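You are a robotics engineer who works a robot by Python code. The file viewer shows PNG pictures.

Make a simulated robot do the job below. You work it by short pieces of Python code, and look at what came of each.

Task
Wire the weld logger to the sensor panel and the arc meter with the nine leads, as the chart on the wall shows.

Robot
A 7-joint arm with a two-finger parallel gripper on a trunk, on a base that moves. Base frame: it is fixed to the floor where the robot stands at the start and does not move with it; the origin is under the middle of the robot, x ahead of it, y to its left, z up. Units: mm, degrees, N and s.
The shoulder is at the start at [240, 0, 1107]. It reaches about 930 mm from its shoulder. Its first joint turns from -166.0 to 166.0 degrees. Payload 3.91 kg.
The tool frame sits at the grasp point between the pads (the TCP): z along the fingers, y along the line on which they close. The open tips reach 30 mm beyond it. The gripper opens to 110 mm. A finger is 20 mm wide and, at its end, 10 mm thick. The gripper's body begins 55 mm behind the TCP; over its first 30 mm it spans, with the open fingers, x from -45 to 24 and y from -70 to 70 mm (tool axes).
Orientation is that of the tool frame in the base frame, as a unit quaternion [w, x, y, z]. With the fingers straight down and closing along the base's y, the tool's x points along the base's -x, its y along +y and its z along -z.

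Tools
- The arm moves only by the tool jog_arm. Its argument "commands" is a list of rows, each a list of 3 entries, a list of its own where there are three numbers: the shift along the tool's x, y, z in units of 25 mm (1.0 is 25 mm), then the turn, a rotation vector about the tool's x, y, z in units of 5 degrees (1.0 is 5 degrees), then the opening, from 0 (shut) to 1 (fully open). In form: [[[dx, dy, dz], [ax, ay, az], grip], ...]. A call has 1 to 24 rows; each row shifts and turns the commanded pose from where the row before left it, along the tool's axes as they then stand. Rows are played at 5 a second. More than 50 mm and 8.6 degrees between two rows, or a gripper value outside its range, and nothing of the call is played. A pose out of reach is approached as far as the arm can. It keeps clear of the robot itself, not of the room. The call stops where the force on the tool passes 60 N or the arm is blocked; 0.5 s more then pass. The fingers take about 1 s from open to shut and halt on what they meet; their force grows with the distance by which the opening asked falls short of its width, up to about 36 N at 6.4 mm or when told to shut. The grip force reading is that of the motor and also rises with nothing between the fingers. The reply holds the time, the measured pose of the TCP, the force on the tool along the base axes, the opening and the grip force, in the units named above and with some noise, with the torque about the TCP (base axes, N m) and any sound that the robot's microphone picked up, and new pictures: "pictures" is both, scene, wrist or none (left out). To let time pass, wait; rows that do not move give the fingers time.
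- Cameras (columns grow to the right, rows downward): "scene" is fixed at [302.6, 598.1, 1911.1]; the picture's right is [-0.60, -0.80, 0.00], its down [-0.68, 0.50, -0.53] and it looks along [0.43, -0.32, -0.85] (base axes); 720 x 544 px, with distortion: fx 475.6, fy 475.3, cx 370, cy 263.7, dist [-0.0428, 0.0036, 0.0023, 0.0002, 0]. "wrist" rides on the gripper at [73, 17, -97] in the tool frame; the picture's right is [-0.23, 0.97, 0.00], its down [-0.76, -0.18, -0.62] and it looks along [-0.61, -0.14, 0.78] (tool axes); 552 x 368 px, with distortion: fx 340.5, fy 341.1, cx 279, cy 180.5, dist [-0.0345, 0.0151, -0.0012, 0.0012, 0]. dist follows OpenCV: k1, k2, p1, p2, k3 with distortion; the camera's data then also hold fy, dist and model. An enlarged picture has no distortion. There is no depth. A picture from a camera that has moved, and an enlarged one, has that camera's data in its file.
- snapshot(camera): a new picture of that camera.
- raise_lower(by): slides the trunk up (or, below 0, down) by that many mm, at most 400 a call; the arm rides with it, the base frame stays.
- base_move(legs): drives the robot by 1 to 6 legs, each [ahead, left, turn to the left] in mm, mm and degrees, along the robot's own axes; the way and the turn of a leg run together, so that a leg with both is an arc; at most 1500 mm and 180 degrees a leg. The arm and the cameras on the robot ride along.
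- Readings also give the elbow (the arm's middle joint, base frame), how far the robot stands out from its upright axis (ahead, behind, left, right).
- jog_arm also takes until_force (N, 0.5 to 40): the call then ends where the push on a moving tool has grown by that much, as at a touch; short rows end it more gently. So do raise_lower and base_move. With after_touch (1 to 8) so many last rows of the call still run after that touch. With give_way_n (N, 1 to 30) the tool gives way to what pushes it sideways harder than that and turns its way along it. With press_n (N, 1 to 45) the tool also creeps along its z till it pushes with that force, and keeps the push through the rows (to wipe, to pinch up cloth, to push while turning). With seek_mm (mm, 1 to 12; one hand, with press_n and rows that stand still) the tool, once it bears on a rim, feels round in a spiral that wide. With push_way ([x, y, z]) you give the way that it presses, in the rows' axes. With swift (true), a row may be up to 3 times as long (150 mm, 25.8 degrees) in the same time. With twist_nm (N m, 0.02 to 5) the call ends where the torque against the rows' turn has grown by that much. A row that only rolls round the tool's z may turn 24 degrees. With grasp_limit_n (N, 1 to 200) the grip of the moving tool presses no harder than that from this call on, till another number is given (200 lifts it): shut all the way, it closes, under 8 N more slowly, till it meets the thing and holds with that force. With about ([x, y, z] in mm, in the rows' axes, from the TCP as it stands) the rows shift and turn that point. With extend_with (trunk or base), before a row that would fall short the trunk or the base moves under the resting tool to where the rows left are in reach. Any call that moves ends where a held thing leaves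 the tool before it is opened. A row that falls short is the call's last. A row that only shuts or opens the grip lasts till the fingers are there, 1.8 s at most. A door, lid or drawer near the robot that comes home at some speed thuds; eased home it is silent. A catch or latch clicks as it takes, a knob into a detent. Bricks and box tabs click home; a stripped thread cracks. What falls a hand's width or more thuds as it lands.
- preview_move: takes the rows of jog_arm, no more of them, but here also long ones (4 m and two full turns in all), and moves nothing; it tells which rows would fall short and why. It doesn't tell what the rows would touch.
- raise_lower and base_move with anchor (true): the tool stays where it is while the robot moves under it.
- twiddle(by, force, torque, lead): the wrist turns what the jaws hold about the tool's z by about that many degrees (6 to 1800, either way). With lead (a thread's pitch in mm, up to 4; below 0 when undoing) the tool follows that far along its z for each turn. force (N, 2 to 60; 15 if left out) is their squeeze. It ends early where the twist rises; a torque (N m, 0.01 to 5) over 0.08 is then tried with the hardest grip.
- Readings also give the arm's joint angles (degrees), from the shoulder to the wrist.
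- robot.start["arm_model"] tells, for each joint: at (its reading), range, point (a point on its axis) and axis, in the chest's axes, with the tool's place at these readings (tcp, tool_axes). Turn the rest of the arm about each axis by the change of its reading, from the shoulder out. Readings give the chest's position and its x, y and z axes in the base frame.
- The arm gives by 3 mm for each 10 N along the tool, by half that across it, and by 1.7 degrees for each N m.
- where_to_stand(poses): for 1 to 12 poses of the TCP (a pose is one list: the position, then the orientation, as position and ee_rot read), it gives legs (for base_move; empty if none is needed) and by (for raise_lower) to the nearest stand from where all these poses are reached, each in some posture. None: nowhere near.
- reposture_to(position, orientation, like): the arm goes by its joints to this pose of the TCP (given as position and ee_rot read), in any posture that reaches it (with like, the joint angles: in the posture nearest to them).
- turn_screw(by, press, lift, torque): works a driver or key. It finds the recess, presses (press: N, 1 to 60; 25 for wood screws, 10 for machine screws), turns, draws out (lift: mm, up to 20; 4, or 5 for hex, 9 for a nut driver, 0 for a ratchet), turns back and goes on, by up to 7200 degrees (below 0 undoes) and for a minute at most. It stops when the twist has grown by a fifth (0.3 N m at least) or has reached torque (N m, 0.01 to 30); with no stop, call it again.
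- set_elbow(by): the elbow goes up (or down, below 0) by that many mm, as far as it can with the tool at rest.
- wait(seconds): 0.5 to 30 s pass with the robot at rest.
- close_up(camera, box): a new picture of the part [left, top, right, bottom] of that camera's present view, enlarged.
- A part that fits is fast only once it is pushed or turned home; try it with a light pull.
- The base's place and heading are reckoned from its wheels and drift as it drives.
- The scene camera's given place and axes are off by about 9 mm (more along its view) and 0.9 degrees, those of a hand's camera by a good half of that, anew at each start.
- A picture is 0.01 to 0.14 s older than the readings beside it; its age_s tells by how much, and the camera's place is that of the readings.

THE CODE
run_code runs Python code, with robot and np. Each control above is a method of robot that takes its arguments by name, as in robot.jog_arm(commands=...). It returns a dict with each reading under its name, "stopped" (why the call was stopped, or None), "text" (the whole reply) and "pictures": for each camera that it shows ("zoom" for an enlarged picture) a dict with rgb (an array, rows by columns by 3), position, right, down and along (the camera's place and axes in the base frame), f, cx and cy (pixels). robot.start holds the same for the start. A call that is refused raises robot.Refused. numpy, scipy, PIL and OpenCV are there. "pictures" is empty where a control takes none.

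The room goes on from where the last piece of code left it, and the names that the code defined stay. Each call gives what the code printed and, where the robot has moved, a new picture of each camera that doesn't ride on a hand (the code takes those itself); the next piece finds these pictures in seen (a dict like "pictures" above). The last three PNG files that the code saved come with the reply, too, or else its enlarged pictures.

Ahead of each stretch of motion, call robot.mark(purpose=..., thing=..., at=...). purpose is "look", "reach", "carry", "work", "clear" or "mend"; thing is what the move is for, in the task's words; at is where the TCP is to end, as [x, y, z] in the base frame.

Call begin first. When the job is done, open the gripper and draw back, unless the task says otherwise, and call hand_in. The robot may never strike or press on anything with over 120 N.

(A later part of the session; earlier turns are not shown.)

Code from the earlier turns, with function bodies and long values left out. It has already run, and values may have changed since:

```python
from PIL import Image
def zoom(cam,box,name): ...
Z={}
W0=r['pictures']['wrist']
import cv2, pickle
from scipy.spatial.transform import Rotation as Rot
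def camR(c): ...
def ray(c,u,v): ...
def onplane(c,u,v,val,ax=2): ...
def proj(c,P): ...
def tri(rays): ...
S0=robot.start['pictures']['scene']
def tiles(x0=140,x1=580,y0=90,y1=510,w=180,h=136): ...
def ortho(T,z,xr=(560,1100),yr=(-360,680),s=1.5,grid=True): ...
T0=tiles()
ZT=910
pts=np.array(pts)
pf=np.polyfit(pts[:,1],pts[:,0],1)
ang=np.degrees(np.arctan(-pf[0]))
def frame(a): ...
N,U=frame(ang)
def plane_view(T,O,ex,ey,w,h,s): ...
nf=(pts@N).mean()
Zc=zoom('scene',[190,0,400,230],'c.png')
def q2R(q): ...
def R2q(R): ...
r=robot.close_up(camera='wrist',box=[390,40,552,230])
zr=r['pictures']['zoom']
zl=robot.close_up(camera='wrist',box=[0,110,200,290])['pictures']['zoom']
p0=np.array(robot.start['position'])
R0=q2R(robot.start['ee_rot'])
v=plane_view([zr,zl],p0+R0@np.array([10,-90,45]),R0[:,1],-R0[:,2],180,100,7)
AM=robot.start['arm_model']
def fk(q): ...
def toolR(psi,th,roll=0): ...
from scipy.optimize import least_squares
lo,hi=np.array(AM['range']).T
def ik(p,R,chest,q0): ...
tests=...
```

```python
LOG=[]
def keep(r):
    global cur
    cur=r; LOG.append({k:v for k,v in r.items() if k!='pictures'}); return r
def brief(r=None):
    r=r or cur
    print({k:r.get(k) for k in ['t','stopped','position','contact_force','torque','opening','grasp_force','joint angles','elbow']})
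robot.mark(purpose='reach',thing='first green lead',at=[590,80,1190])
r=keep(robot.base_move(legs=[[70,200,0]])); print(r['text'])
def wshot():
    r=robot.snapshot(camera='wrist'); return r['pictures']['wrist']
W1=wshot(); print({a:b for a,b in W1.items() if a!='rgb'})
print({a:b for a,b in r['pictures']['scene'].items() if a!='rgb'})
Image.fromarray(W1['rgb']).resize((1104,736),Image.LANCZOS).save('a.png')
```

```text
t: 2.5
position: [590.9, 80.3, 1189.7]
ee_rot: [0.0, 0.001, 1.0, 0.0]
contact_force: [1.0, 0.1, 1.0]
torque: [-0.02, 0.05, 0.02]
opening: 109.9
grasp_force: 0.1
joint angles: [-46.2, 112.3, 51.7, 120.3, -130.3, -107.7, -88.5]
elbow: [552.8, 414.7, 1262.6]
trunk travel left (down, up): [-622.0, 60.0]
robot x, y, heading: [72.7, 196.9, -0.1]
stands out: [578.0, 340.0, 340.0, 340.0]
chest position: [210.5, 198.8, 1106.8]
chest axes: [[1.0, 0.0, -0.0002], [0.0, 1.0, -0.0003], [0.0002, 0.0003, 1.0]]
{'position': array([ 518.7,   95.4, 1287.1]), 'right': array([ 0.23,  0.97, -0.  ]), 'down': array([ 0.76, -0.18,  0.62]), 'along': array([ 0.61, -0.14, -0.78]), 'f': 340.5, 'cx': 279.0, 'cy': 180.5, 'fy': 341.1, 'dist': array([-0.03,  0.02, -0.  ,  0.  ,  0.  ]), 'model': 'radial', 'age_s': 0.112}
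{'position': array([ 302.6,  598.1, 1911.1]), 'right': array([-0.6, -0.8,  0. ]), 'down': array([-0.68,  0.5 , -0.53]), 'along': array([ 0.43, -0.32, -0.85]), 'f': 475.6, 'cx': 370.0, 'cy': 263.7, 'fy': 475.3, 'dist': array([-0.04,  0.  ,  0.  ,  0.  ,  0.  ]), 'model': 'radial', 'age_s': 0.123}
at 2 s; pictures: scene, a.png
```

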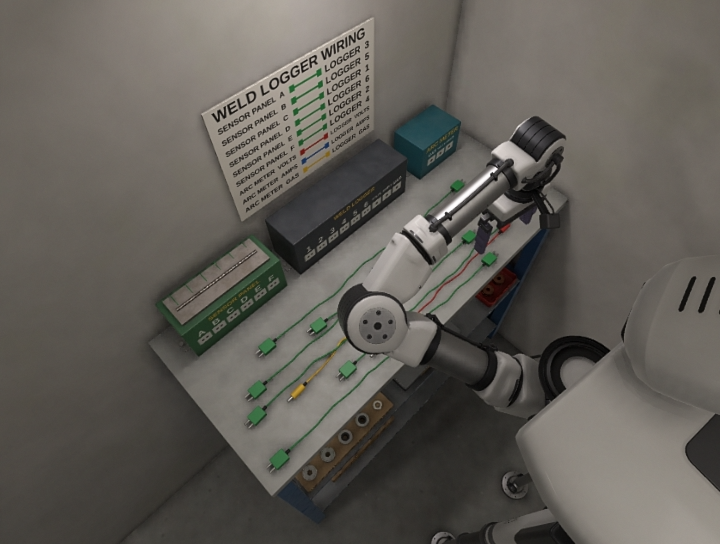

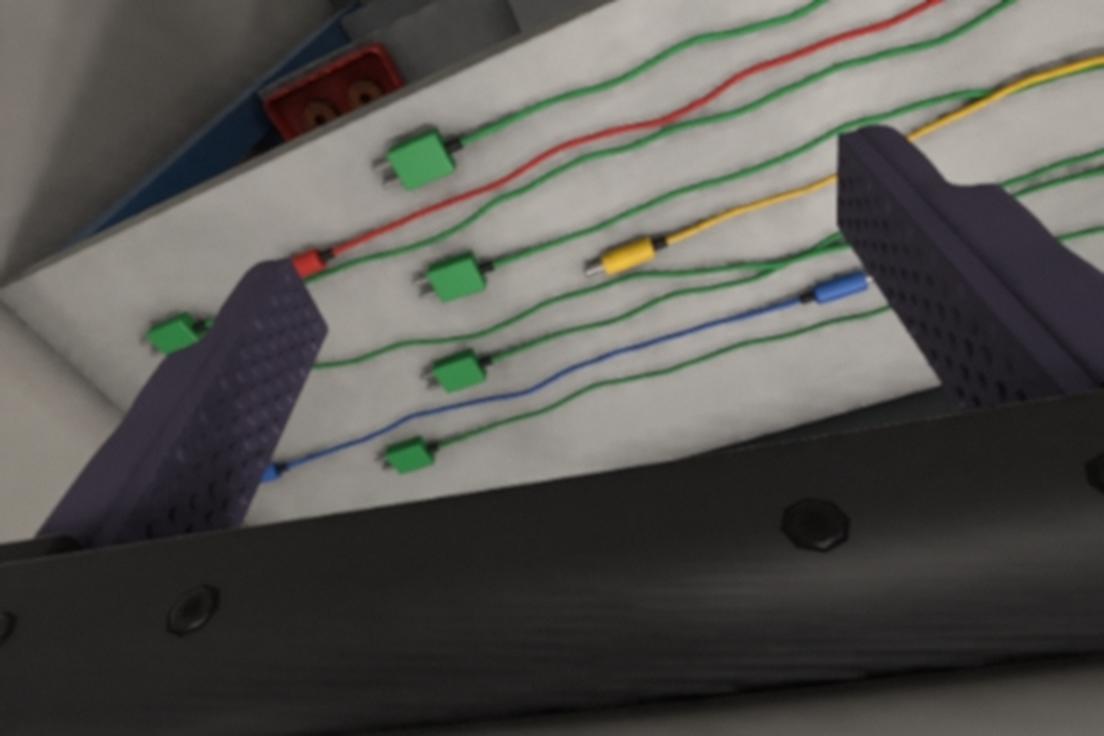

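```python
from scipy.interpolate import CubicSpline, PchipInterpolator
TH=20
def pose(r=None):
    r=r or cur; return np.array(r['position'],float),q2R(r['ee_rot'])
def R2ang(R):
    # heading of the plug, tilt, roll about the level heading axis
    y=R[:,1]; psi=np.degrees(np.arctan2(-y[0],y[1])); roll=np.degrees(np.arcsin(np.clip(y[2],-1,1)))
    f=np.array([np.cos(np.radians(psi)),np.sin(np.radians(psi)),0]); z=Rot.from_rotvec(-np.radians(roll)*f).apply(R[:,2])
    return psi,np.degrees(np.arctan2(z@f,-z[2])),roll
def tipof(p,R): return p+30*R[:,2]
def state(p=None,R=None):
    if p is None: p,R=pose()
    return np.r_[tipof(p,R),R2ang(R)]
def s2pose(s):
    R=toolR(*s[3:6]); return np.array(s[:3])-30*R[:,2],R
def rows_from(S,G,p,R):
    rows=[]
    for s,g in zip(S,G):
        p2,R2=s2pose(s); d=R.T@(p2-p); a=np.degrees(Rot.from_matrix(R.T@R2).as_rotvec())
        rows.append([[float(x) for x in d/25],[float(x) for x in a/5],float(np.clip(g,0,1))]); p,R=p2,R2
    return rows
def plan(wps,g0,g1,s0=None,v=38,w=7.0,nmin=2,gspan=(0,0.8),ease=0.6):
    # smooth path of the finger tips through waypoints [x,y,z,heading,tilt,roll]
    s0=state() if s0 is None else np.array(s0,float)
    K=np.array([s0]+[np.r_[x,np.zeros(6-len(x))] for x in wps],float)
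    K[0,3]+=360*np.round((K[1,3]-K[0,3])/360) if abs(K[1,3]-K[0,3])>300 else 0
    seg=np.maximum(np.linalg.norm(np.diff(K[:,:3],axis=0),axis=1)/v,np.linalg.norm(np.diff(K[:,3:],axis=0),axis=1)/w)+1e-6
    t=np.r_[0,np.cumsum(seg)]; f=PchipInterpolator(t,K); tt=np.linspace(0,t[-1],400); Q=f(tt)
    c=np.r_[0,np.cumsum(np.maximum(np.linalg.norm(np.diff(Q[:,:3],axis=0),axis=1)/v,np.linalg.norm(np.diff(Q[:,3:],axis=0),axis=1)/w)+1e-9)]
    n=max(nmin,int(np.ceil(c[-1]+2*ease)))
    wt=np.ones(n)
    if n>=4 and ease>0: wt[0]=wt[-1]=1-ease
    fr=np.cumsum(wt)/wt.sum(); S=f(np.interp(fr*c[-1],c,tt))
    G=g0+(g1-g0)*np.clip((np.arange(1,n+1)/n-gspan[0])/(gspan[1]-gspan[0]),0,1)
    return S,G
GRIP=1.0
def play(S,G,start=None,**kw):
    global GRIP,CMD
    p,R=pose() if start is None else s2pose(start)
    rows=rows_from(S,G,p,R)
    for i in range(0,len(rows),24):
        r=keep(robot.jog_arm(commands=rows[i:i+24],**kw))
        if r['stopped']: break
    GRIP=float(G[-1]); CMD=np.array(S[-1]); return r
def preview(S,G):
    p,R=pose(); return robot.preview_move(commands=rows_from(S,G,p,R)[:24])['text']
def tcp_at(s): return [float(x) for x in s2pose(np.r_[s,np.zeros(6-len(s))])[0].round(0)]
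CAM_T=np.array([73,17,-97.]); 
Rc=R0.T@camR(W0); print(Rc, R0.T@(W0['position']-p0))
Ws=[wshot() for i in range(8)]
print(np.array([w['position'] for w in Ws])); print(np.array([w['along'] for w in Ws])*1000)
print(state())
S,G=plan([[745,400,990,98,20]],1,0.33); print(S,G); print(preview(S,G))
```

```text
[[-0.22 -0.76 -0.61]
 [ 0.97 -0.17 -0.14]
 [ 0.   -0.62  0.78]] [ 71.73  15.76 -96.1 ]
[[ 518.7   95.4 1287.1]
 [ 518.7   95.4 1287.1]
 [ 518.7   95.4 1287.1]
 [ 518.7   95.4 1287.1]
 [ 518.7   95.4 1287.1]
 [ 518.7   95.4 1287.1]
 [ 518.7   95.4 1287.1]
 [ 518.7   95.4 1287.1]]
[[ 607.  -141.9 -781.9]
 [ 607.  -141.9 -781.9]
 [ 607.  -141.9 -781.9]
 [ 607.  -141.9 -781.9]
 [ 607.  -141.9 -781.9]
 [ 607.  -141.9 -781.9]
 [ 607.  -141.9 -781.9]
 [ 607.  -141.9 -781.9]]
[ 590.9    80.3  1159.7    -0.11    0.      0.  ]
[[ 595.06   88.94 1155.11    2.54    0.54    0.  ]
 [ 605.48  110.54 1143.65    9.17    1.89    0.  ]
 [ 615.89  132.14 1132.18   15.8     3.24    0.  ]
 [ 626.3   153.74 1120.71   22.43    4.59    0.  ]
 [ 636.71  175.35 1109.25   29.05    5.95    0.  ]
 [ 647.13  196.95 1097.78   35.68    7.3     0.  ]
 [ 657.54  218.55 1086.32   42.31    8.65    0.  ]
 [ 667.95  240.15 1074.85   48.94   10.      0.  ]
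 [ 678.36  261.75 1063.38   55.57   11.35    0.  ]
 [ 688.77  283.35 1051.92   62.2    12.7     0.  ]
 [ 699.19  304.95 1040.45   68.83   14.05    0.  ]
 [ 709.6   326.56 1028.99   75.46   15.41    0.  ]
 [ 720.01  348.16 1017.52   82.09   16.76    0.  ]
 [ 730.42  369.76 1006.05   88.72   18.11    0.  ]
 [ 740.84  391.36  994.59   95.35   19.46    0.  ]
 [ 745.    400.    990.     98.     20.      0.  ]] [0.95 0.9  0.84 0.79 0.74 0.69 0.63 0.58 0.53 0.48 0.42 0.37 0.33 0.33 0.33 0.33]
every row is in reach
at 2 s; pictures: scene
```

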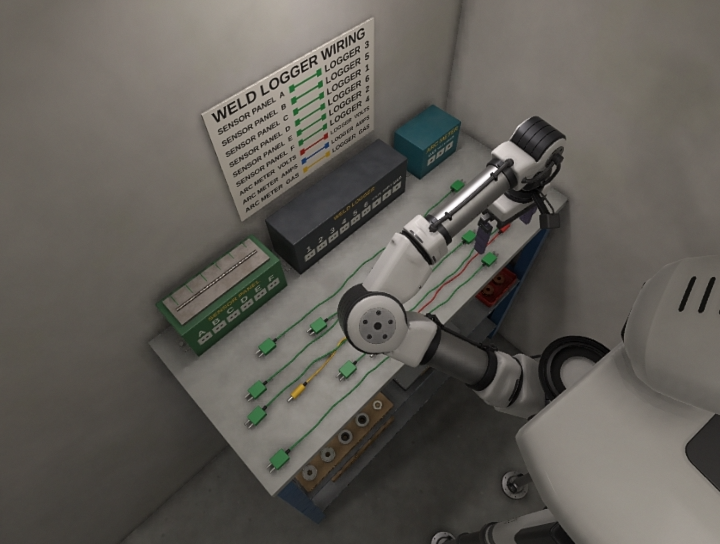

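```python
A=[]
for i in range(6):
    r=keep(robot.wait(seconds=0.5)); w=wshot(); A.append(np.r_[r['position'],w['position'],r['contact_force'],r['robot x, y, heading']]); print(r['ee_rot'],w['right']*1000)
A=np.array(A);print(A); print(A.mean(0),A.std(0))
print(robot.snapshot(camera='wrist')['text'])
```

```text
[0.0, 0.001, 1.0, 0.0] [227.2 973.9  -0.1]
[0.0, 0.001, 1.0, 0.0] [227.2 973.9  -0.2]
[0.0, 0.001, 1.0, 0.0] [227.2 973.9  -0.1]
[0.0, 0.001, 1.0, 0.0] [227.2 973.9  -0.1]
[0.0, 0.001, 1.0, 0.0] [227.2 973.9  -0.2]
[0.0, 0.001, 1.0, 0.0] [227.2 973.9  -0.2]
[[ 590.9   80.2 1189.8  518.6   95.3 1287.2    0.3   -0.2    0.6   72.8  197.2   -0.1]
 [ 590.9   80.3 1189.8  518.6   95.3 1287.2   -0.5   -0.3   -0.2   72.8  197.2   -0.1]
 [ 590.9   80.3 1189.8  518.6   95.3 1287.2   -0.1    0.6    0.5   72.8  197.2   -0.1]
 [ 590.9   80.3 1189.8  518.6   95.3 1287.2   -0.2    0.7    0.    72.8  197.2   -0.1]
 [ 590.9   80.3 1189.8  518.6   95.3 1287.2    0.8    0.8    0.8   72.8  197.2   -0.1]
 [ 590.9   80.3 1189.8  518.6   95.3 1287.2    0.2    0.     0.1   72.8  197.2   -0.1]]
[ 590.9    80.28 1189.8   518.6    95.3  1287.2     0.08    0.27    0.3    72.8   197.2    -0.1 ] [0.   0.04 0.   0.   0.   0.   0.41 0.45 0.36 0.   0.   0.  ]
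taken
at 6 s; pictures: scene
```

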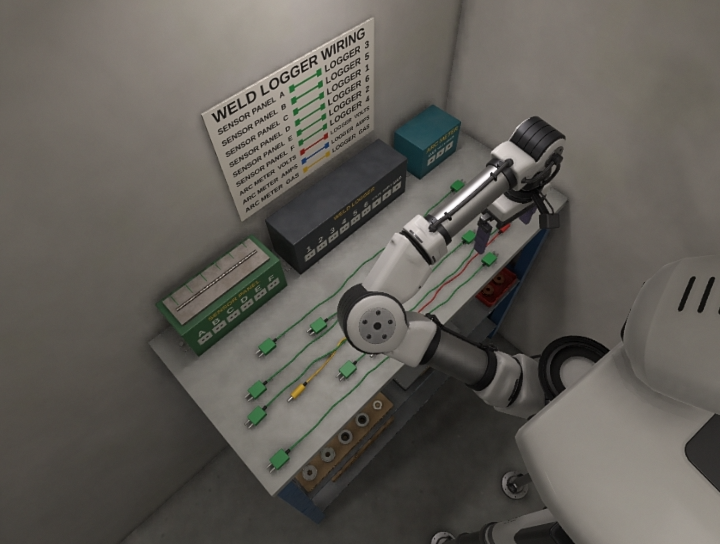

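```python
VIEWS=[]
def view(name=None,save=None,scale=2):
    ws=[wshot() for i in range(3)]; w=dict(ws[0]); w['rgb']=np.mean([x['rgb'] for x in ws],0).round().astype(np.uint8)
    p,R=pose(); w['tcp']=p; w['R']=R; w['name']=name; w['opening']=cur['opening']; w['zooms']=[]; VIEWS.append(w)
    if save: Image.fromarray(w['rgb']).resize((552*scale,368*scale),Image.LANCZOS).save(save)
    return w
def wtiles(w,boxes=None):
    if boxes is None: boxes=[[x,y,x+180,y+120] for y in (0,85,170) for x in (0,124,248,372)]
    for b in boxes:
        z=robot.close_up(camera='wrist',box=[int(x) for x in b])['pictures']['zoom']; w['zooms'].append(z)
    return w['zooms']
w1=view('w1'); wtiles(w1)
robot.mark(purpose='reach',thing='first green lead, plug for sensor panel F',at=tcp_at([745,400,990,98,20]))
S,G=plan([[680,265,1062,48,17]],1,0.5,gspan=(0,1)); play(S,G); brief(); print(state())
w2=view('w2','a.png'); wtiles(w2);
```

```text
{'t': 7.8, 'stopped': None, 'position': [673.4, 258.4, 1090.8], 'contact_force': [-1.2, -0.1, 0.2], 'torque': [0.03, 0.05, 0.01], 'opening': 54.7, 'grasp_force': 0.0, 'joint angles': [-72.1, 106.0, 65.2, 129.7, -101.9, -103.5, -108.4], 'elbow': [447.9, 515.4, 1221.2]}
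[ 679.28  265.   1062.13   48.21   17.14    0.02]
at 8 s; pictures: scene, a.png
```

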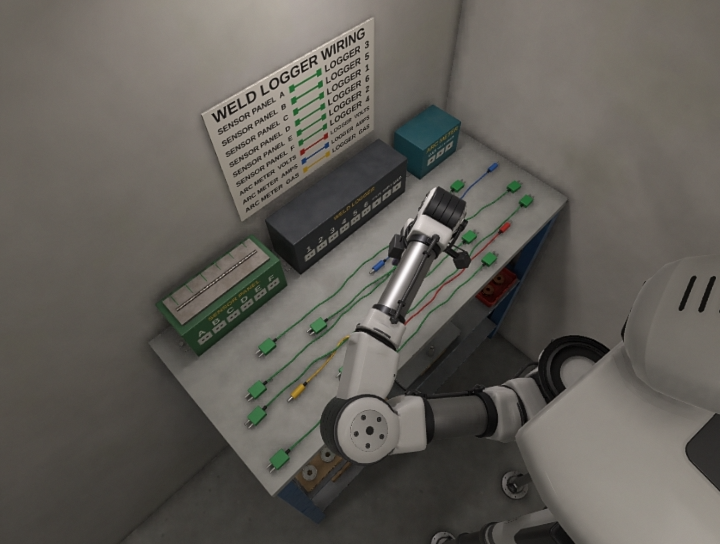

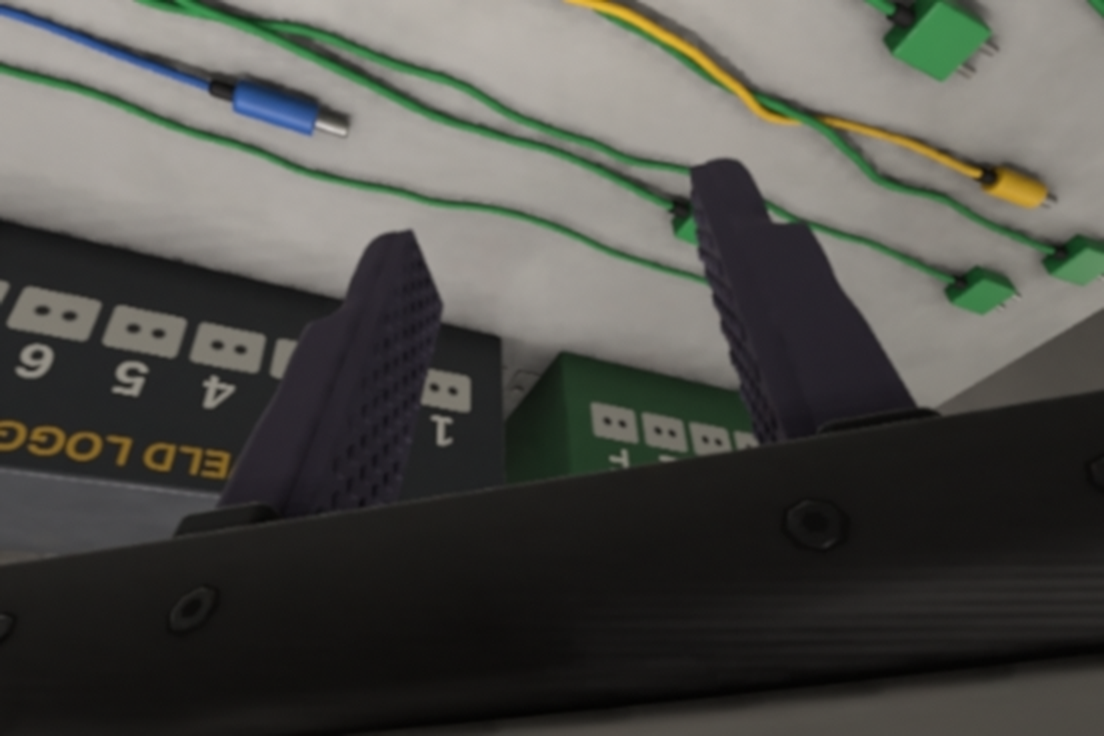

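```python
def benchP(n,u,z): return n*N+u*U+np.array([0,0,z])
def NU(p): p=np.array(p); return np.array([p[:3]@N,p[:3]@U,p[2]])
sc={'blueL':onplane(S0,757/2-.25,532/2-.25,917),'G5L':onplane(S0,694/2-.25,738/2-.25,922),'G3L':onplane(S0,513/2-.25,779/2-.25,922)}
for (su,sv),(wu,wv) in [((757,532),(275,108)),((694,738),(940,40)),((513,779),(983,292)),((595,782),(1018,186))]:
    print(tri([ray(S0,su/2-.25,sv/2-.25),ray(w2,wu/2-.25,wv/2-.25)]))
print(tri([ray(W1,841/2-.25,288/2-.25),ray(w2,275/2-.25,108/2-.25)]))
T1=tiles()
Image.fromarray(ortho(T1,918,xr=(460,1080),yr=(-360,780),s=1.3)).save('a.png')
```

```text
(array([789.99, 211.81, 914.27]), [0.3896773850763885, 0.3896773850764351])
(array([620.45, 424.89, 907.23]), [1.3333244344089108, 1.3333244344089732])
(array([695.56, 607.82, 908.03]), [3.5460522531846097, 3.546052253184342])
(array([641.53, 538.19, 906.8 ]), [3.1288989520932935, 3.128898952093321])
(array([769.01, 209.87, 942.7 ]), [0.6602872249776617, 0.6602872249777939])
at 8 s; pictures: a.png
```

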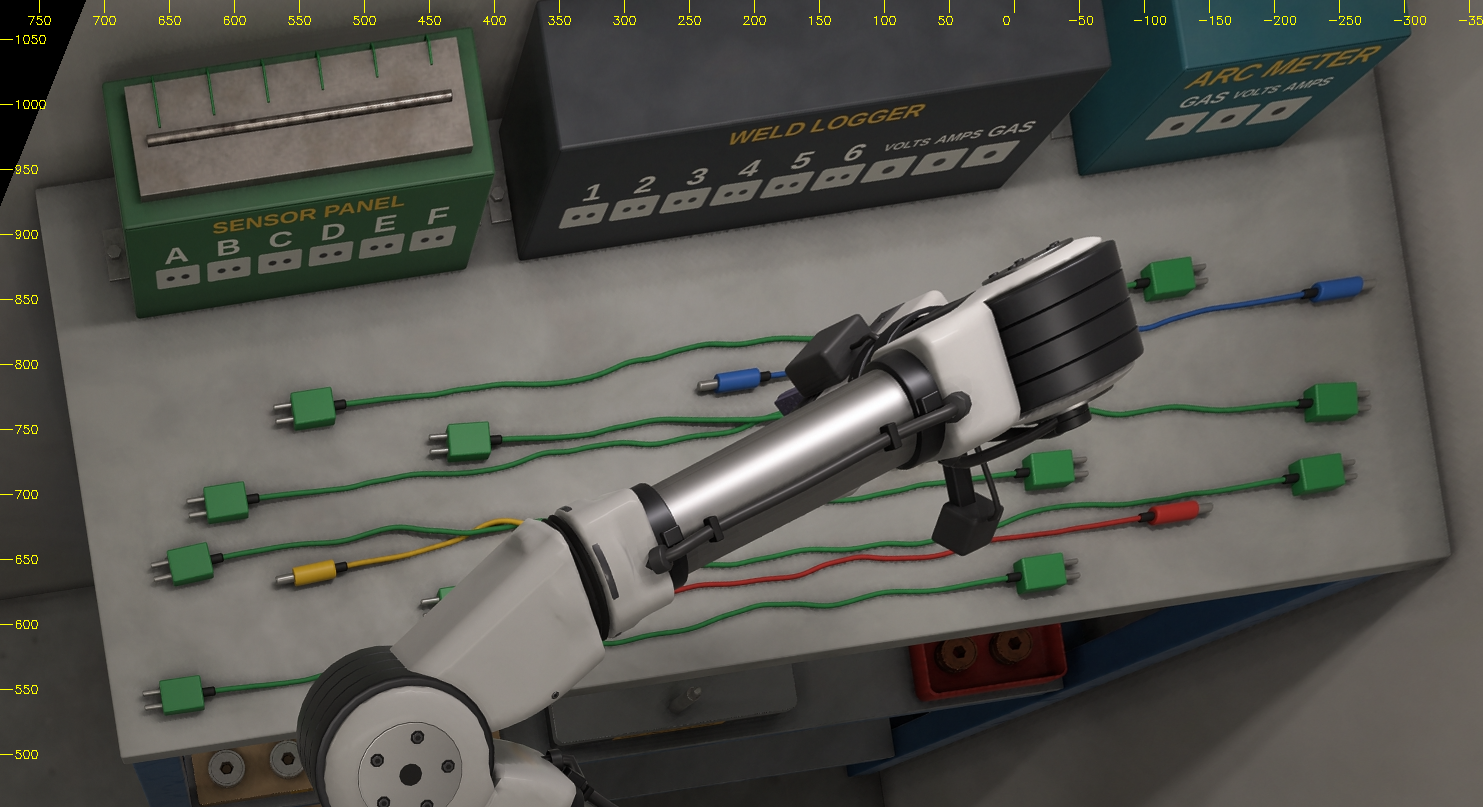

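```python
S,G=plan([[745,400,980,98,20]],GRIP,0.32,gspan=(0,0.7)); play(S,G); brief(); print(state())
w3=view('w3','a.png'); wtiles(w3);
```

```text
{'t': 10.0, 'stopped': None, 'position': [746.7, 388.8, 1008.3], 'contact_force': [0.4, 0.3, -0.6], 'torque': [-0.01, 0.02, -0.01], 'opening': 35.3, 'grasp_force': 0.0, 'joint angles': [-71.3, 104.2, 85.9, 109.7, -91.0, -103.5, -135.2], 'elbow': [454.2, 519.1, 1197.1]}
[745.16 398.92 980.1   98.03  19.94   0.24]
at 10 s; pictures: scene, a.png
```

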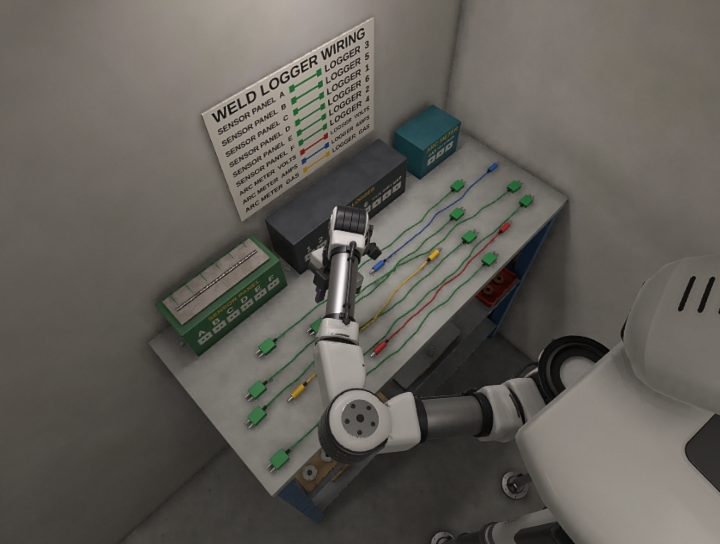

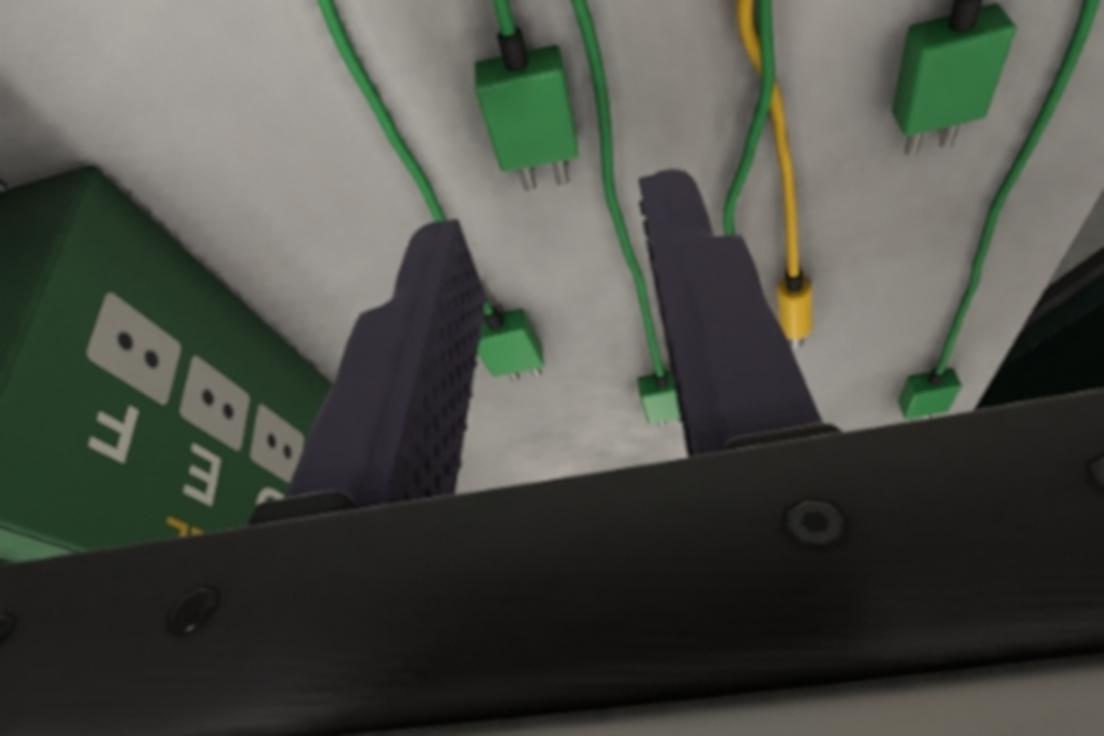

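```python
from scipy.spatial import ConvexHull
from scipy.ndimage import map_coordinates, gaussian_filter1d
def mosaic(base,zs,s,box):
    # one undistorted enlarged picture from tiles
    W,H=int((box[2]-box[0])*s),int((box[3]-box[1])*s)
    c={k:np.array(base[k],float) for k in ['position','right','down','along']}
    c.update(f=base['f']*s,cx=(base['cx']-box[0])*s,cy=(base['cy']-box[1])*s)
    X,Y=np.meshgrid((np.arange(W)-c['cx'])/c['f'],(np.arange(H)-c['cy'])/c['f'])
    out=np.zeros((H,W,3),np.float32); ws=np.zeros((H,W),np.float32)
    for z in zs:
        u=(X*z['f']+z['cx']).astype(np.float32); v=(Y*z.get('fy',z['f'])+z['cy']).astype(np.float32); h,w=z['rgb'].shape[:2]
        m=np.clip(np.minimum(np.minimum(u,w-1-u),np.minimum(v,h-1-v))-2,0,40)*(z['f']/base['f'])**2
        out+=cv2.remap(z['rgb'],u,v,cv2.INTER_LINEAR)*m[...,None]; ws+=m
    c['rgb']=(out/np.maximum(ws,1e-6)[...,None]).round().astype(np.uint8); return c
def wmos(w):
    c=mosaic(w,w['zooms'],3,[0,0,552,290]); c.update(kind='w',tcp=w['tcp'],R=w['R'],name=w['name'],opening=w['opening']); return c
def smos(T):
    c=mosaic(S0,T,4,[140,90,580,510]); c['kind']='s'; return c
M={'w1':wmos(w1),'w2':wmos(w2),'w3':wmos(w3),'s0':smos(T0),'s1':smos(T1)}
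DW=np.zeros(6);DS=np.zeros(6)
def corr(c,d=None,e=None):
    if d is None: d=DW if c['kind']=='w' else DS
    R=camR(c); u,_,vt=np.linalg.svd(R); R=u@vt
    p=np.array(c['position'])+R@d[:3]; R=R@Rot.from_rotvec(np.radians(d[3:])).as_matrix()
    if e is not None:
        Q=Rot.from_rotvec(np.radians(e[3:])).as_matrix(); p=c['tcp']+Q@(p-c['tcp'])+e[:3]; R=Q@R
    o=dict(c); o.update(position=p,right=R[:,0],down=R[:,1],along=R[:,2]); return o
DIM={'g':[32,24,13],'r':[32,14,14]}
_dirs=np.array([[a,b,c] for a in (0,1) for b in (0,1) for c in (0,1) if a+b+c>0],float); _dirs/=np.linalg.norm(_dirs,axis=1)[:,None]
def model(kind,dim=None):
    if kind=='green':
        h=np.array(dim if dim is not None else DIM['g'])/2; r=1.5
        return np.concatenate([(h-r+r*_dirs)*np.array([a,b,c]) for a in (-1,1) for b in (-1,1) for c in (-1,1)])
    L,D=(dim if dim is not None else DIM['r'])[:2]; a=np.linspace(0,2*np.pi,24,endpoint=False)
    return np.concatenate([np.stack([np.full(24,s*x),r*np.cos(a),r*np.sin(a)],1) for s in (-1,1) for x,r in ((L/2,D/2-1.2),(L/2-1.2,D/2))])
def plugR(psi,pitch=0,roll=0): return Rot.from_euler('ZYX',[psi,-pitch,roll],degrees=True).as_matrix()
def plugpts(kind,x,dim=None): return model(kind,dim)@plugR(*x[3:]).T+np.array(x[:3])
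def chroma(rgb,kind):
    a=rgb.astype(np.float32); R,G,B=a[...,0],a[...,1],a[...,2]
    return {'green':G-R,'red':R-G,'blue':B-R,'yellow':(R+G)/2-B}[kind]
def hull(uv): return uv[ConvexHull(uv).vertices]
def hulldist(H,pts):
    e=np.roll(H,-1,0)-H; n=np.stack([e[:,1],-e[:,0]],1); n/=np.linalg.norm(n,axis=1)[:,None]+1e-9
    return (pts@n.T-(H*n).sum(1)).max(1)
def edges(c,kind,P,rng=2.5,nsamp=48):
    # outline points of a plug, searched within rng mm of the model's outline
    H=hull(proj(c,P)); sc=c['f']/((P.mean(0)-c['position'])@c['along'])
    h,w=c['rgb'].shape[:2]; x0,y0=np.maximum(H.min(0)-(rng+4)*sc-5,0).astype(int); x1,y1=np.minimum(H.max(0)+(rng+4)*sc+5,[w,h]).astype(int)
    if x1-x0<10 or y1-y0<10: return np.zeros((0,2)),sc
    sub=c['rgb'][y0:y1,x0:x1]; ch=chroma(sub,kind); br=sub.mean(2)
    Hc=np.vstack([H,H[:1]]); L=np.r_[0,np.cumsum(np.linalg.norm(np.diff(Hc,axis=0),axis=1))]; out=[]
    for s in np.linspace(0,L[-1],nsamp,endpoint=False):
        i=np.searchsorted(L,s,'right')-1; e=Hc[i+1]-Hc[i]; e/=np.linalg.norm(e); p=Hc[i]+e*(s-L[i]); n=np.array([e[1],-e[0]])
        t=np.arange(-(rng+1.5)*sc,(rng+1.5)*sc,0.5); q=p+t[:,None]*n-[x0,y0]
        if q.min()<1 or q[:,0].max()>x1-x0-2 or q[:,1].max()>y1-y0-2: continue
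        pr=gaussian_filter1d(map_coordinates(ch,[q[:,1],q[:,0]],order=1),1.5); b=map_coordinates(br,[q[:,1],q[:,0]],order=1)
        bg=pr.min(); thr=bg+max(9,0.25*(pr.max()-bg))
        k=np.where((pr[:-1]>thr)&(pr[1:]<=thr))[0]
        if len(k)==0 or pr.max()-bg<15: continue
        k=k[np.argmin(abs(t[k]))]; d=int(2*max(0.9*sc,3.5))
        a,bb=max(k-d,0),min(k+d,len(t)-1); lev=(pr[a]+pr[bb])/2
        if pr[a]-pr[bb]<12 or pr[bb]>12+(12 if kind=='yellow' else 0): continue
        kk=a+np.where((pr[a:bb]>lev)&(pr[a+1:bb+1]<=lev))[0]
        if len(kk)==0: continue
        k=kk[0]; tt=t[k]+0.5*(pr[k]-lev)/(pr[k]-pr[k+1])
        if abs(tt)<=rng*sc: out.append(p+tt*n)
    return np.array(out).reshape(-1,2),sc
def blob_center(c,kind,uv,rad):
    ch=chroma(c['rgb'],kind); m=(ch>(20 if kind!='yellow' else 40)).astype(np.uint8)
    k=cv2.getStructuringElement(cv2.MORPH_ELLIPSE,(rad,rad)); m=cv2.morphologyEx(m,cv2.MORPH_OPEN,k)
    n,lab,st,ce=cv2.connectedComponentsWithStats(m)
    if n<2: return None
    i=1+np.argmin(np.linalg.norm(ce[1:]-uv,axis=1)); return ce[i]
PL={'G1L':('green',767,540,98),'G1R':('green',866,-118,-82),'BL':('blue',788,213,98),'BR':('blue',859,-250,-82),'G2L':('green',741,420,93),'G2R':('green',771,-245,-86),
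'G3L':('green',694,607,98),'G3R':('green',795,-50,-82),'G4L':('green',647,634,100),'G4R':('green',718,-26,-84),'YL':('yellow',640,538,100),'YR':('yellow',731,82,-82),
'G5L':('green',617,425,98),'G5R':('green',718,-232,-82),'RL':('red',615,339,98),'RR':('red',686,-123,-82),'G6L':('green',546,640,98),'G6R':('green',640,-20,-84)}
KIND={k:v[0] for k,v in PL.items()}
def fit_flat(c,kind,x,z,coarse=True,rngs=(3,2,1.2)):
    x=np.array(x,float)
    if coarse:
        P=np.array([x[0],x[1],z]); sc=c['f']/((P-c['position'])@c['along']); b=blob_center(c,kind,proj(c,P)[0],int(8*sc)|1); x[:2]=onplane(c,*b,z)[:2]
    for rng in rngs:
        E,sc=edges(c,kind,plugpts(kind,[x[0],x[1],z,x[2]]),rng)
        if len(E)<10: return x,E,9
        s=least_squares(lambda y:hulldist(hull(proj(c,plugpts(kind,[y[0],y[1],z,y[2]]))),E)/sc,x,loss='soft_l1',f_scale=0.2,diff_step=1e-5); x=s.x
    return x,E,float(np.median(abs(s.fun)))
vis={'s0':[k for k in PL if k not in('G5R','RR','G6R')],'s1':['G5R','RR','G6R'],'w1':['G6R','G4R','G3R','G1R','YR','BL'],'w2':['BL','G5L','YL','G3L'],'w3':['G2L','G5L','YL','G6L']}
OBS=[]
for vn,ks in vis.items():
    for k in ks:
        x,E,e=fit_flat(corr(M[vn]),KIND[k],PL[k][1:],915); print(vn,k,x,len(E),round(e,2)); OBS.append([vn,k,E])
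im=M['w3']['rgb'].copy()
for vn,k,E in OBS:
    if vn=='w3':
        for p in E: cv2.circle(im,tuple(p.round().astype(int)),2,(255,0,255),-1)
Image.fromarray(im).save('a.png')
```

```text
s0 G1L [767.28 539.34  97.98] 48 0.38
s0 G1R [ 867.21 -120.1   -81.66] 45 0.24
s0 BL [789.09 212.54  98.93] 45 0.3
s0 BR [ 859.56 -249.75  -81.25] 44 0.31
s0 G2L [741.8  419.55  94.3 ] 44 0.45
s0 G2R [ 772.38 -245.71  -87.84] 45 0.27
s0 G3L [694.83 606.4   98.37] 48 0.34
s0 G3R [794.61 -52.38 -81.09] 45 0.24
s0 G4L [647.31 633.99 102.51] 48 0.4
s0 G4R [720.04 -27.86 -84.15] 45 0.19
s0 YL [640.86 538.28 102.05] 48 0.27
s0 YR [732.07  82.37 -79.81] 44 0.31
s0 G5L [617.22 425.46  99.08] 44 0.37
s0 RL [615.73 338.74  99.19] 44 0.24
s0 G6L [546.31 640.43  98.18] 48 0.31
s1 G5R [ 716.71 -234.95  -81.59] 46 0.15
s1 RR [ 687.31 -123.94  -81.56] 44 0.13
s1 G6R [640.62 -21.31 -81.39] 46 0.14
w1 G6R [647.38 -14.69 -80.45] 45 0.22
w1 G4R [725.98 -19.64 -83.19] 45 0.17
w1 G3R [799.85 -42.27 -80.02] 45 0.1
w1 G1R [ 872.76 -107.32  -79.96] 45 0.14
w1 YR [735.81  88.65 -78.98] 48 0.31
w1 BL [789.56 218.1  100.31] 48 0.27
w2 BL [789.6  212.44  99.88] 48 0.36
w2 G5L [618.55 413.56  99.37] 29 0.07
w2 YL [638.83 524.25 102.66] 43 0.29
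w2 G3L [689.7  591.1   99.16] 42 0.18
w3 G2L [747.86 409.03  94.46] 35 0.24
w3 G5L [629.82 409.89 100.18] 33 0.27
w3 YL [649.83 517.85 104.82] 40 0.52
w3 G6L [557.82 612.88 102.28] 42 0.32
at 10 s; pictures: a.png
```

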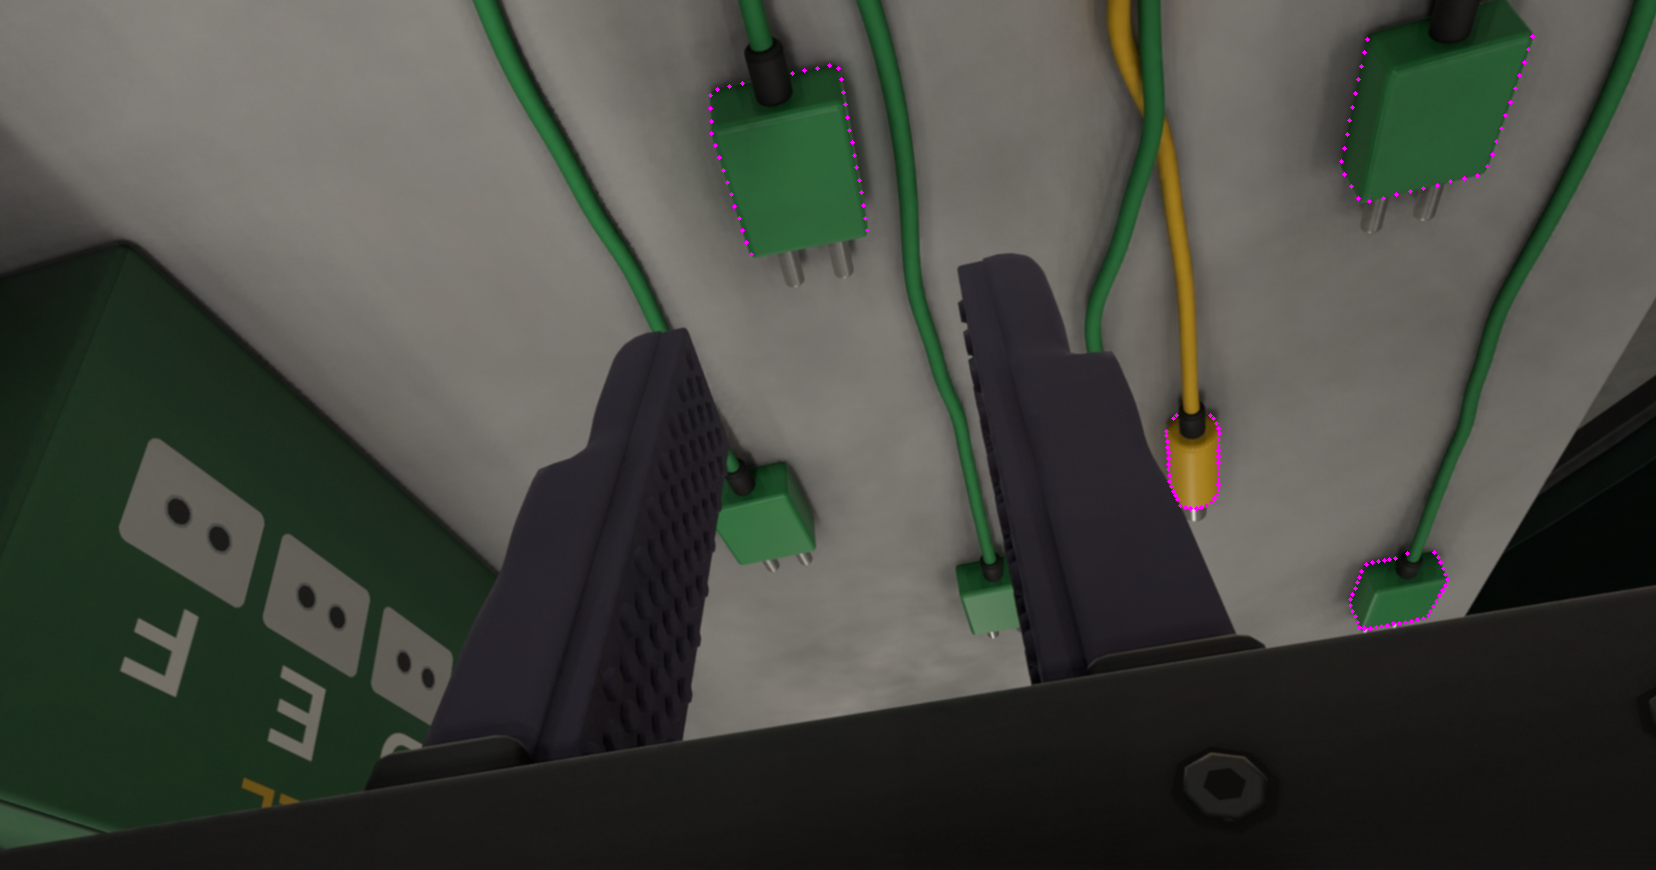

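```python
SN=['A','B','C','D','E','F','1','2','3','4','5','6','LV','LA','LG','MG','MV','MA']
BP=np.array([8.43,932.,510.,206.,-237.,955.,38.,11.,910.])  # angle,n,uA,u1,uMG,z,pitch,pin gap,table
def sock(k,bp=None):
    bp=BP if bp is None else bp; i=SN.index(k); n_,u_=frame(bp[0])
    u=bp[2]-i*bp[6] if i<6 else bp[3]-(i-6)*bp[6] if i<15 else bp[4]-(i-15)*bp[6]
    return bp[1]*n_+u*u_+np.array([0,0,bp[5]])
def holes(k,bp=None):
    bp=BP if bp is None else bp; p=sock(k,bp); u_=frame(bp[0])[1]
    return np.array([p+u_*bp[7]/2,p-u_*bp[7]/2]) if SN.index(k)<12 else p[None]
def find_holes(c,k,search=14,dbg=False):
    n_,u_=frame(BP[0]); s=6; w,h=2*(18+search),2*(12+search); O=sock(k)+u_*w/2+np.array([0,0,h/2])
    g=plane_view([c],O,-u_,[0,0,-1],w,h,s)[...,0].astype(np.float32)
    X,Y=np.meshgrid(np.arange(-18,18,1/s),np.arange(-12,12,1/s)); t=((abs(X)<16)&(abs(Y)<13)).astype(np.float32)
    hs=[-BP[7]/2,BP[7]/2] if SN.index(k)<12 else [0]; rr=2.8 if len(hs)==2 else 4.4
    for x in hs: t[np.hypot(X-x,Y)<rr]=0
    m=cv2.matchTemplate(g,t,cv2.TM_CCOEFF_NORMED); _,sc,_,loc=cv2.minMaxLoc(m); out=[]
    X,Y=np.meshgrid(np.arange(g.shape[1])/s,np.arange(g.shape[0])/s)
    for x in hs:
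        cx,cy=loc[0]/s+18+x,loc[1]/s+12
        for it in range(3):
            d=np.hypot(X-cx,Y-cy); ring=g[(d>rr+1.5)&(d<rr+2.6)]; bg=np.median(ring); mn=np.percentile(g[d<rr],30)
            wt=np.clip((bg-g)/max(bg-mn,1)*1.6-0.3,0,1)*(d<rr+1.7); cx,cy=(wt*X).sum()/max(wt.sum(),1),(wt*Y).sum()/max(wt.sum(),1)
        ok=np.percentile(ring,5)>mn+0.55*(bg-mn) and bg-mn>15 and abs(np.sqrt(wt.sum()/np.pi)/s-rr)<0.7
        if dbg: print(k,round(sc,2),round(np.sqrt(wt.sum()/np.pi)/s,2),ok,round(cx-w/2-x,2),round(cy-h/2,2))
        out.append(proj(c,O-u_*cx+np.array([0,0,-cy]))[0] if ok and sc>0.35 else None)
    return out
HOBS=[]
for vn,ks in {'s0':SN,'w2':['6','5','4','F','E','D'],'w3':['F','E']}.items():
    for k in ks:
        for j,p in enumerate(find_holes(corr(M[vn]),k,dbg=True,search=14 if vn=='s0' else 18)):
            if p is not None: HOBS.append([vn,k,j,p])
print(len(HOBS))
```

```text
A 0.94 2.94 True -0.68 2.25
A 0.94 2.94 True -0.64 2.16
B 0.94 2.94 True -0.5 1.97
B 0.94 2.93 True -0.47 1.87
C 0.93 2.93 True -0.35 1.72
C 0.93 2.93 True -0.33 1.65
D 0.94 2.92 True -0.24 1.55
D 0.94 2.91 True -0.22 1.53
E 0.94 2.91 True -0.14 1.35
E 0.94 2.92 True -0.11 1.32
F 0.94 2.91 True -0.14 1.03
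F 0.94 2.9 True -0.1 0.96
1 0.93 2.91 True -0.94 0.71
1 0.93 2.91 True -0.92 0.67
2 0.93 2.92 True -0.92 0.4
2 0.93 2.91 True -0.95 0.36
3 0.93 2.89 True -0.88 0.4
3 0.93 2.92 True -0.89 0.31
4 0.93 2.92 True -0.97 0.06
4 0.93 2.91 True -1.02 0.02
5 0.93 2.91 True -0.96 -0.07
5 0.93 2.92 True -0.97 -0.15
6 0.92 2.91 True -1.04 -0.31
6 0.92 2.92 True -1.04 -0.43
LV 0.93 4.21 True -1.2 -0.84
LA 0.93 4.2 True -1.28 -1.01
LG 0.92 4.2 True -1.42 -1.17
MG 0.91 4.16 True -0.96 -1.79
MV 0.92 4.2 True -1.21 -1.99
MA 0.91 4.17 True -1.48 -2.21
6 0.83 2.79 True -6.01 0.54
6 0.83 2.79 True -6.38 0.37
5 0.9 2.81 True -4.91 1.12
5 0.9 2.81 True -5.22 0.95
4 0.91 2.82 True -4.06 1.62
4 0.91 2.83 True -4.3 1.48
F 0.89 2.86 True -3.13 5.16
F 0.89 2.87 True -2.92 4.98
E 0.88 2.86 True -4.12 5.81
E 0.88 2.87 True -3.84 5.63
D 0.57 2.88 True -5.28 6.46
D 0.57 2.87 True -4.92 6.27
F 0.92 2.87 True 4.73 3.62
F 0.92 2.86 True 4.74 3.42
E 0.9 2.88 True 4.24 4.37
E 0.9 2.87 True 4.39 4.18
46
at 10 s; pictures: none, as the robot has not moved
```

```python
PX={k:np.array(v[1:],float) for k,v in PL.items()}
VE={}
EXTRA=[]
def bundle(verbose=True):
    global DW,DS,BP
    pk=sorted({o[1] for o in OBS}); wv=sorted({o[0] for o in OBS+HOBS if M[o[0]]['kind']=='w'})
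    x0=np.r_[DW,DS,BP,DIM['g'],DIM['r'][:2],np.concatenate([PX[k] for k in pk]),np.concatenate([VE.get(v,np.zeros(6)) for v in wv])]
    def unpack(x):
        return x[:6],x[6:12],x[12:21],x[21:24],x[24:26],dict(zip(pk,x[26:26+3*len(pk)].reshape(-1,3))),dict(zip(wv,x[26+3*len(pk):].reshape(-1,6)))
    def f(x,det=False):
        dw,ds,bp,dg,dr,px,ve=unpack(x); C={vn:(corr(M[vn],dw,ve[vn]) if M[vn]['kind']=='w' else corr(M[vn],ds)) for vn in {o[0] for o in OBS+HOBS}}
        out=[];D={}
        for vn,k,E in OBS:
            kd=KIND[k]; dim=dg if kd=='green' else dr; z=bp[8]+(dg[2] if kd=='green' else dr[1])/2
            r=hulldist(hull(proj(C[vn],plugpts(kd,[px[k][0],px[k][1],z,px[k][2]],dim))),E); r=r/np.sqrt(1+abs(r)/1.5); out.append(r/2.0); D[vn,k]=round(float(np.median(abs(r))),2)
        for vn,k,j,p in HOBS:
            r=proj(C[vn],holes(k,bp)[j])[0]-p; out.append(r/0.5); D[vn,k,j]=r.round(1).tolist()
        out+=[dw[:3]/4,dw[3:]/0.5,ds[:3]/9,ds[3:]/0.9]+[np.r_[e[:3]/0.6,e[3:]/0.15] for e in ve.values()]+[np.atleast_1d(g(dw,bp,ve)) for g in EXTRA]
        return D if det else np.concatenate(out)
    s=least_squares(f,x0,x_scale='jac',max_nfev=25,jac=lambda x:np.stack([(f(x+1e-3*e)-f0)/1e-3 for f0 in [f(x)] for e in np.eye(len(x))],1))
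    dw,ds,bp,dg,dr,px,ve=unpack(s.x); sd=np.sqrt(np.diag(np.linalg.inv(s.jac.T@s.jac)))
    DW,DS,BP=dw.copy(),ds.copy(),bp.copy(); DIM['g']=list(dg); DIM['r']=[dr[0],dr[1],dr[1]]; PX.update(px); VE.update(ve)
    print('cost',s.cost,len(s.fun)); print('DW',DW,sd[:6],'tool shift',Rc@DW[:3]); print('DS',DS,sd[6:12]); print('BP',BP,sd[12:21]); print(dg,dr); print(ve)
    if verbose: print(f(s.x,True))
import time; t=time.time(); bundle(); print(time.time()-t)
```

```text
cost 23.9553908244213 1531
DW [ 0.02  5.89  1.54 -0.01 -0.76  0.34] [1.21 2.73 2.08 0.12 0.25 0.2 ] tool shift [-5.42 -1.22 -2.47]
DS [ 3.14  2.2   5.75  0.37 -0.48 -0.3 ] [2.99 3.24 4.69 0.14 0.2  0.25]
BP [   9.16  943.56  499.19  195.4  -250.1   953.08   38.12   11.02  902.94] [0.3  2.15 3.72 3.19 3.75 3.41 0.2  0.09 3.43]
[31.74 24.8  13.11] [32.08 13.73]
{'w1': array([ 0.12, -0.28, -0.22, -0.03,  0.02, -0.12]), 'w2': array([-0.39,  0.35,  0.22, -0.01,  0.05, -0.03]), 'w3': array([ 0.3 , -0.05,  0.04,  0.06, -0.06,  0.07])}
{('s0', 'G1L'): 0.19, ('s0', 'G1R'): 0.11, ('s0', 'BL'): 0.16, ('s0', 'BR'): 0.24, ('s0', 'G2L'): 0.23, ('s0', 'G2R'): 0.1, ('s0', 'G3L'): 0.16, ('s0', 'G3R'): 0.06, ('s0', 'G4L'): 0.17, ('s0', 'G4R'): 0.15, ('s0', 'YL'): 0.27, ('s0', 'YR'): 0.3, ('s0', 'G5L'): 0.13, ('s0', 'RL'): 0.18, ('s0', 'G6L'): 0.18, ('s1', 'G5R'): 0.18, ('s1', 'RR'): 0.12, ('s1', 'G6R'): 0.28, ('w1', 'G6R'): 0.21, ('w1', 'G4R'): 0.15, ('w1', 'G3R'): 0.07, ('w1', 'G1R'): 0.2, ('w1', 'YR'): 0.08, ('w1', 'BL'): 0.04, ('w2', 'BL'): 0.19, ('w2', 'G5L'): 0.21, ('w2', 'YL'): 0.34, ('w2', 'G3L'): 0.21, ('w3', 'G2L'): 0.2, ('w3', 'G5L'): 0.23, ('w3', 'YL'): 0.47, ('w3', 'G6L'): 0.23, ('s0', 'A', 0): [-0.1, -0.1], ('s0', 'A', 1): [-0.0, -0.1], ('s0', 'B', 0): [-0.0, -0.0], ('s0', 'B', 1): [-0.0, 0.0], ('s0', 'C', 0):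 [0.0, 0.0], ('s0', 'C', 1): [0.0, 0.0], ('s0', 'D', 0): [0.0, -0.0], ('s0', 'D', 1): [0.0, -0.1], ('s0', 'E', 0): [0.1, -0.1], ('s0', 'E', 1): [0.0, -0.1], ('s0', 'F', 0): [0.2, -0.1], ('s0', 'F', 1): [0.2, -0.0], ('s0', '1', 0): [-0.1, -0.1], ('s0', '1', 1): [-0.1, -0.1], ('s0', '2', 0): [-0.1, 0.0], ('s0', '2', 1): [-0.0, -0.0], ('s0', '3', 0): [-0.1, -0.1], ('s0', '3', 1): [-0.1, -0.1], ('s0', '4', 0): [-0.0, -0.1], ('s0', '4', 1): [0.0, -0.1], ('s0', '5', 0): [-0.1, -0.1], ('s0', '5', 1): [-0.1, -0.0], ('s0', '6', 0): [-0.1, -0.0], ('s0', '6', 1): [-0.1, 0.0], ('s0', 'LV', 0): [-0.0, 0.2], ('s0', 'LA', 0): [-0.1, 0.2], ('s0', 'LG', 0): [-0.0, 0.2], ('s0', 'MG', 0): [0.0, 0.0], ('s0', 'MV', 0): [0.0, 0.0], ('s0', 'MA', 0): [0.0, 0.0], ('w2', '6', 0): [-0.2, 0.0], ('w2', '6', 1): [-0.2, 0.0], ('w2', '5', 0): [-0.0, 0.1], ('w2', '5', 1): [-0.1, 0.0], ('w2', '4', 0): [0.1, -0.1], ('w2', '4', 1): [0.1, -0.1], ('w2', 'F', 0): [0.1, -0.1], ('w2', 'F', 1): [0.1, -0.1], ('w2', 'E', 0): [0.0, -0.1], ('w2', 'E', 1): [0.0, -0.1], ('w2', 'D', 0): [0.1, 0.0], ('w2', 'D', 1): [0.1, -0.0], ('w3', 'F', 0): [0.1, 0.0], ('w3', 'F', 1): [0.1, 0.1], ('w3', 'E', 0): [-0.1, -0.1], ('w3', 'E', 1): [-0.2, -0.0]}
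56.81461763381958
at 10 s; pictures: none, as the robot has not moved
```

```python
def toolcam(c,d=None):
    # the wrist camera in the tool frame
    o=dict(c); o.update(position=CAM_N,right=RC_N[:,0],down=RC_N[:,1],along=RC_N[:,2]); return corr(o,d)
for v in VIEWS: print(v['R'].T@(v['position']-v['tcp']), Rot.from_matrix(v['R'].T@camR(v)).as_rotvec(degrees=True))
CAM_N=np.mean([v['R'].T@(v['position']-v['tcp']) for v in VIEWS],0); RC_N=Rot.from_matrix([v['R'].T@camR(v) for v in VIEWS]).mean().as_matrix()
ims=[]
for vn,sg in (('w1',-1),('w1',1),('w2',-1)):
    c=toolcam(M[vn]); y=sg*M[vn]['opening']/2
    v=plane_view([c],[20,y,40],[-1,0,0],[0,0,-1],40,70,10); v=(255*(v/255.)**0.55).astype(np.uint8).copy()
    for xx in (-10,0,10): cv2.line(v,((20-xx)*10,0),((20-xx)*10,700),(255,255,0),1)
    for zz in (30,20,0): cv2.line(v,(0,(40-zz)*10),(400,(40-zz)*10),(255,255,0),1)
    ims.append(v)
Image.fromarray(np.hstack(ims)).save('a.png')
ims=[]
for vn in ('w1','w2','w3'):
    c=toolcam(M[vn]); v=plane_view([c],[10,-75,40],[0,1,0],[0,0,-1],150,30,10); v=(255*(v/255.)**0.55).astype(np.uint8).copy()
    for yy in (-1,1): q=int((75+yy*M[vn]['opening']/2)*10); cv2.line(v,(q,0),(q,300),(255,255,0),1)
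    cv2.line(v,(0,100),(1500,100),(255,255,0),1); ims.append(v)
Image.fromarray(np.vstack(ims)).save('b.png')
```

```text
[ 72.33  14.86 -97.4 ] [-27.44 -34.52  98.63]
[ 73.03  15.02 -96.81] [-27.33 -34.61  98.57]
[ 74.08  18.51 -97.12] [-27.35 -34.56  98.81]
at 10 s; pictures: a.png, b.png
```

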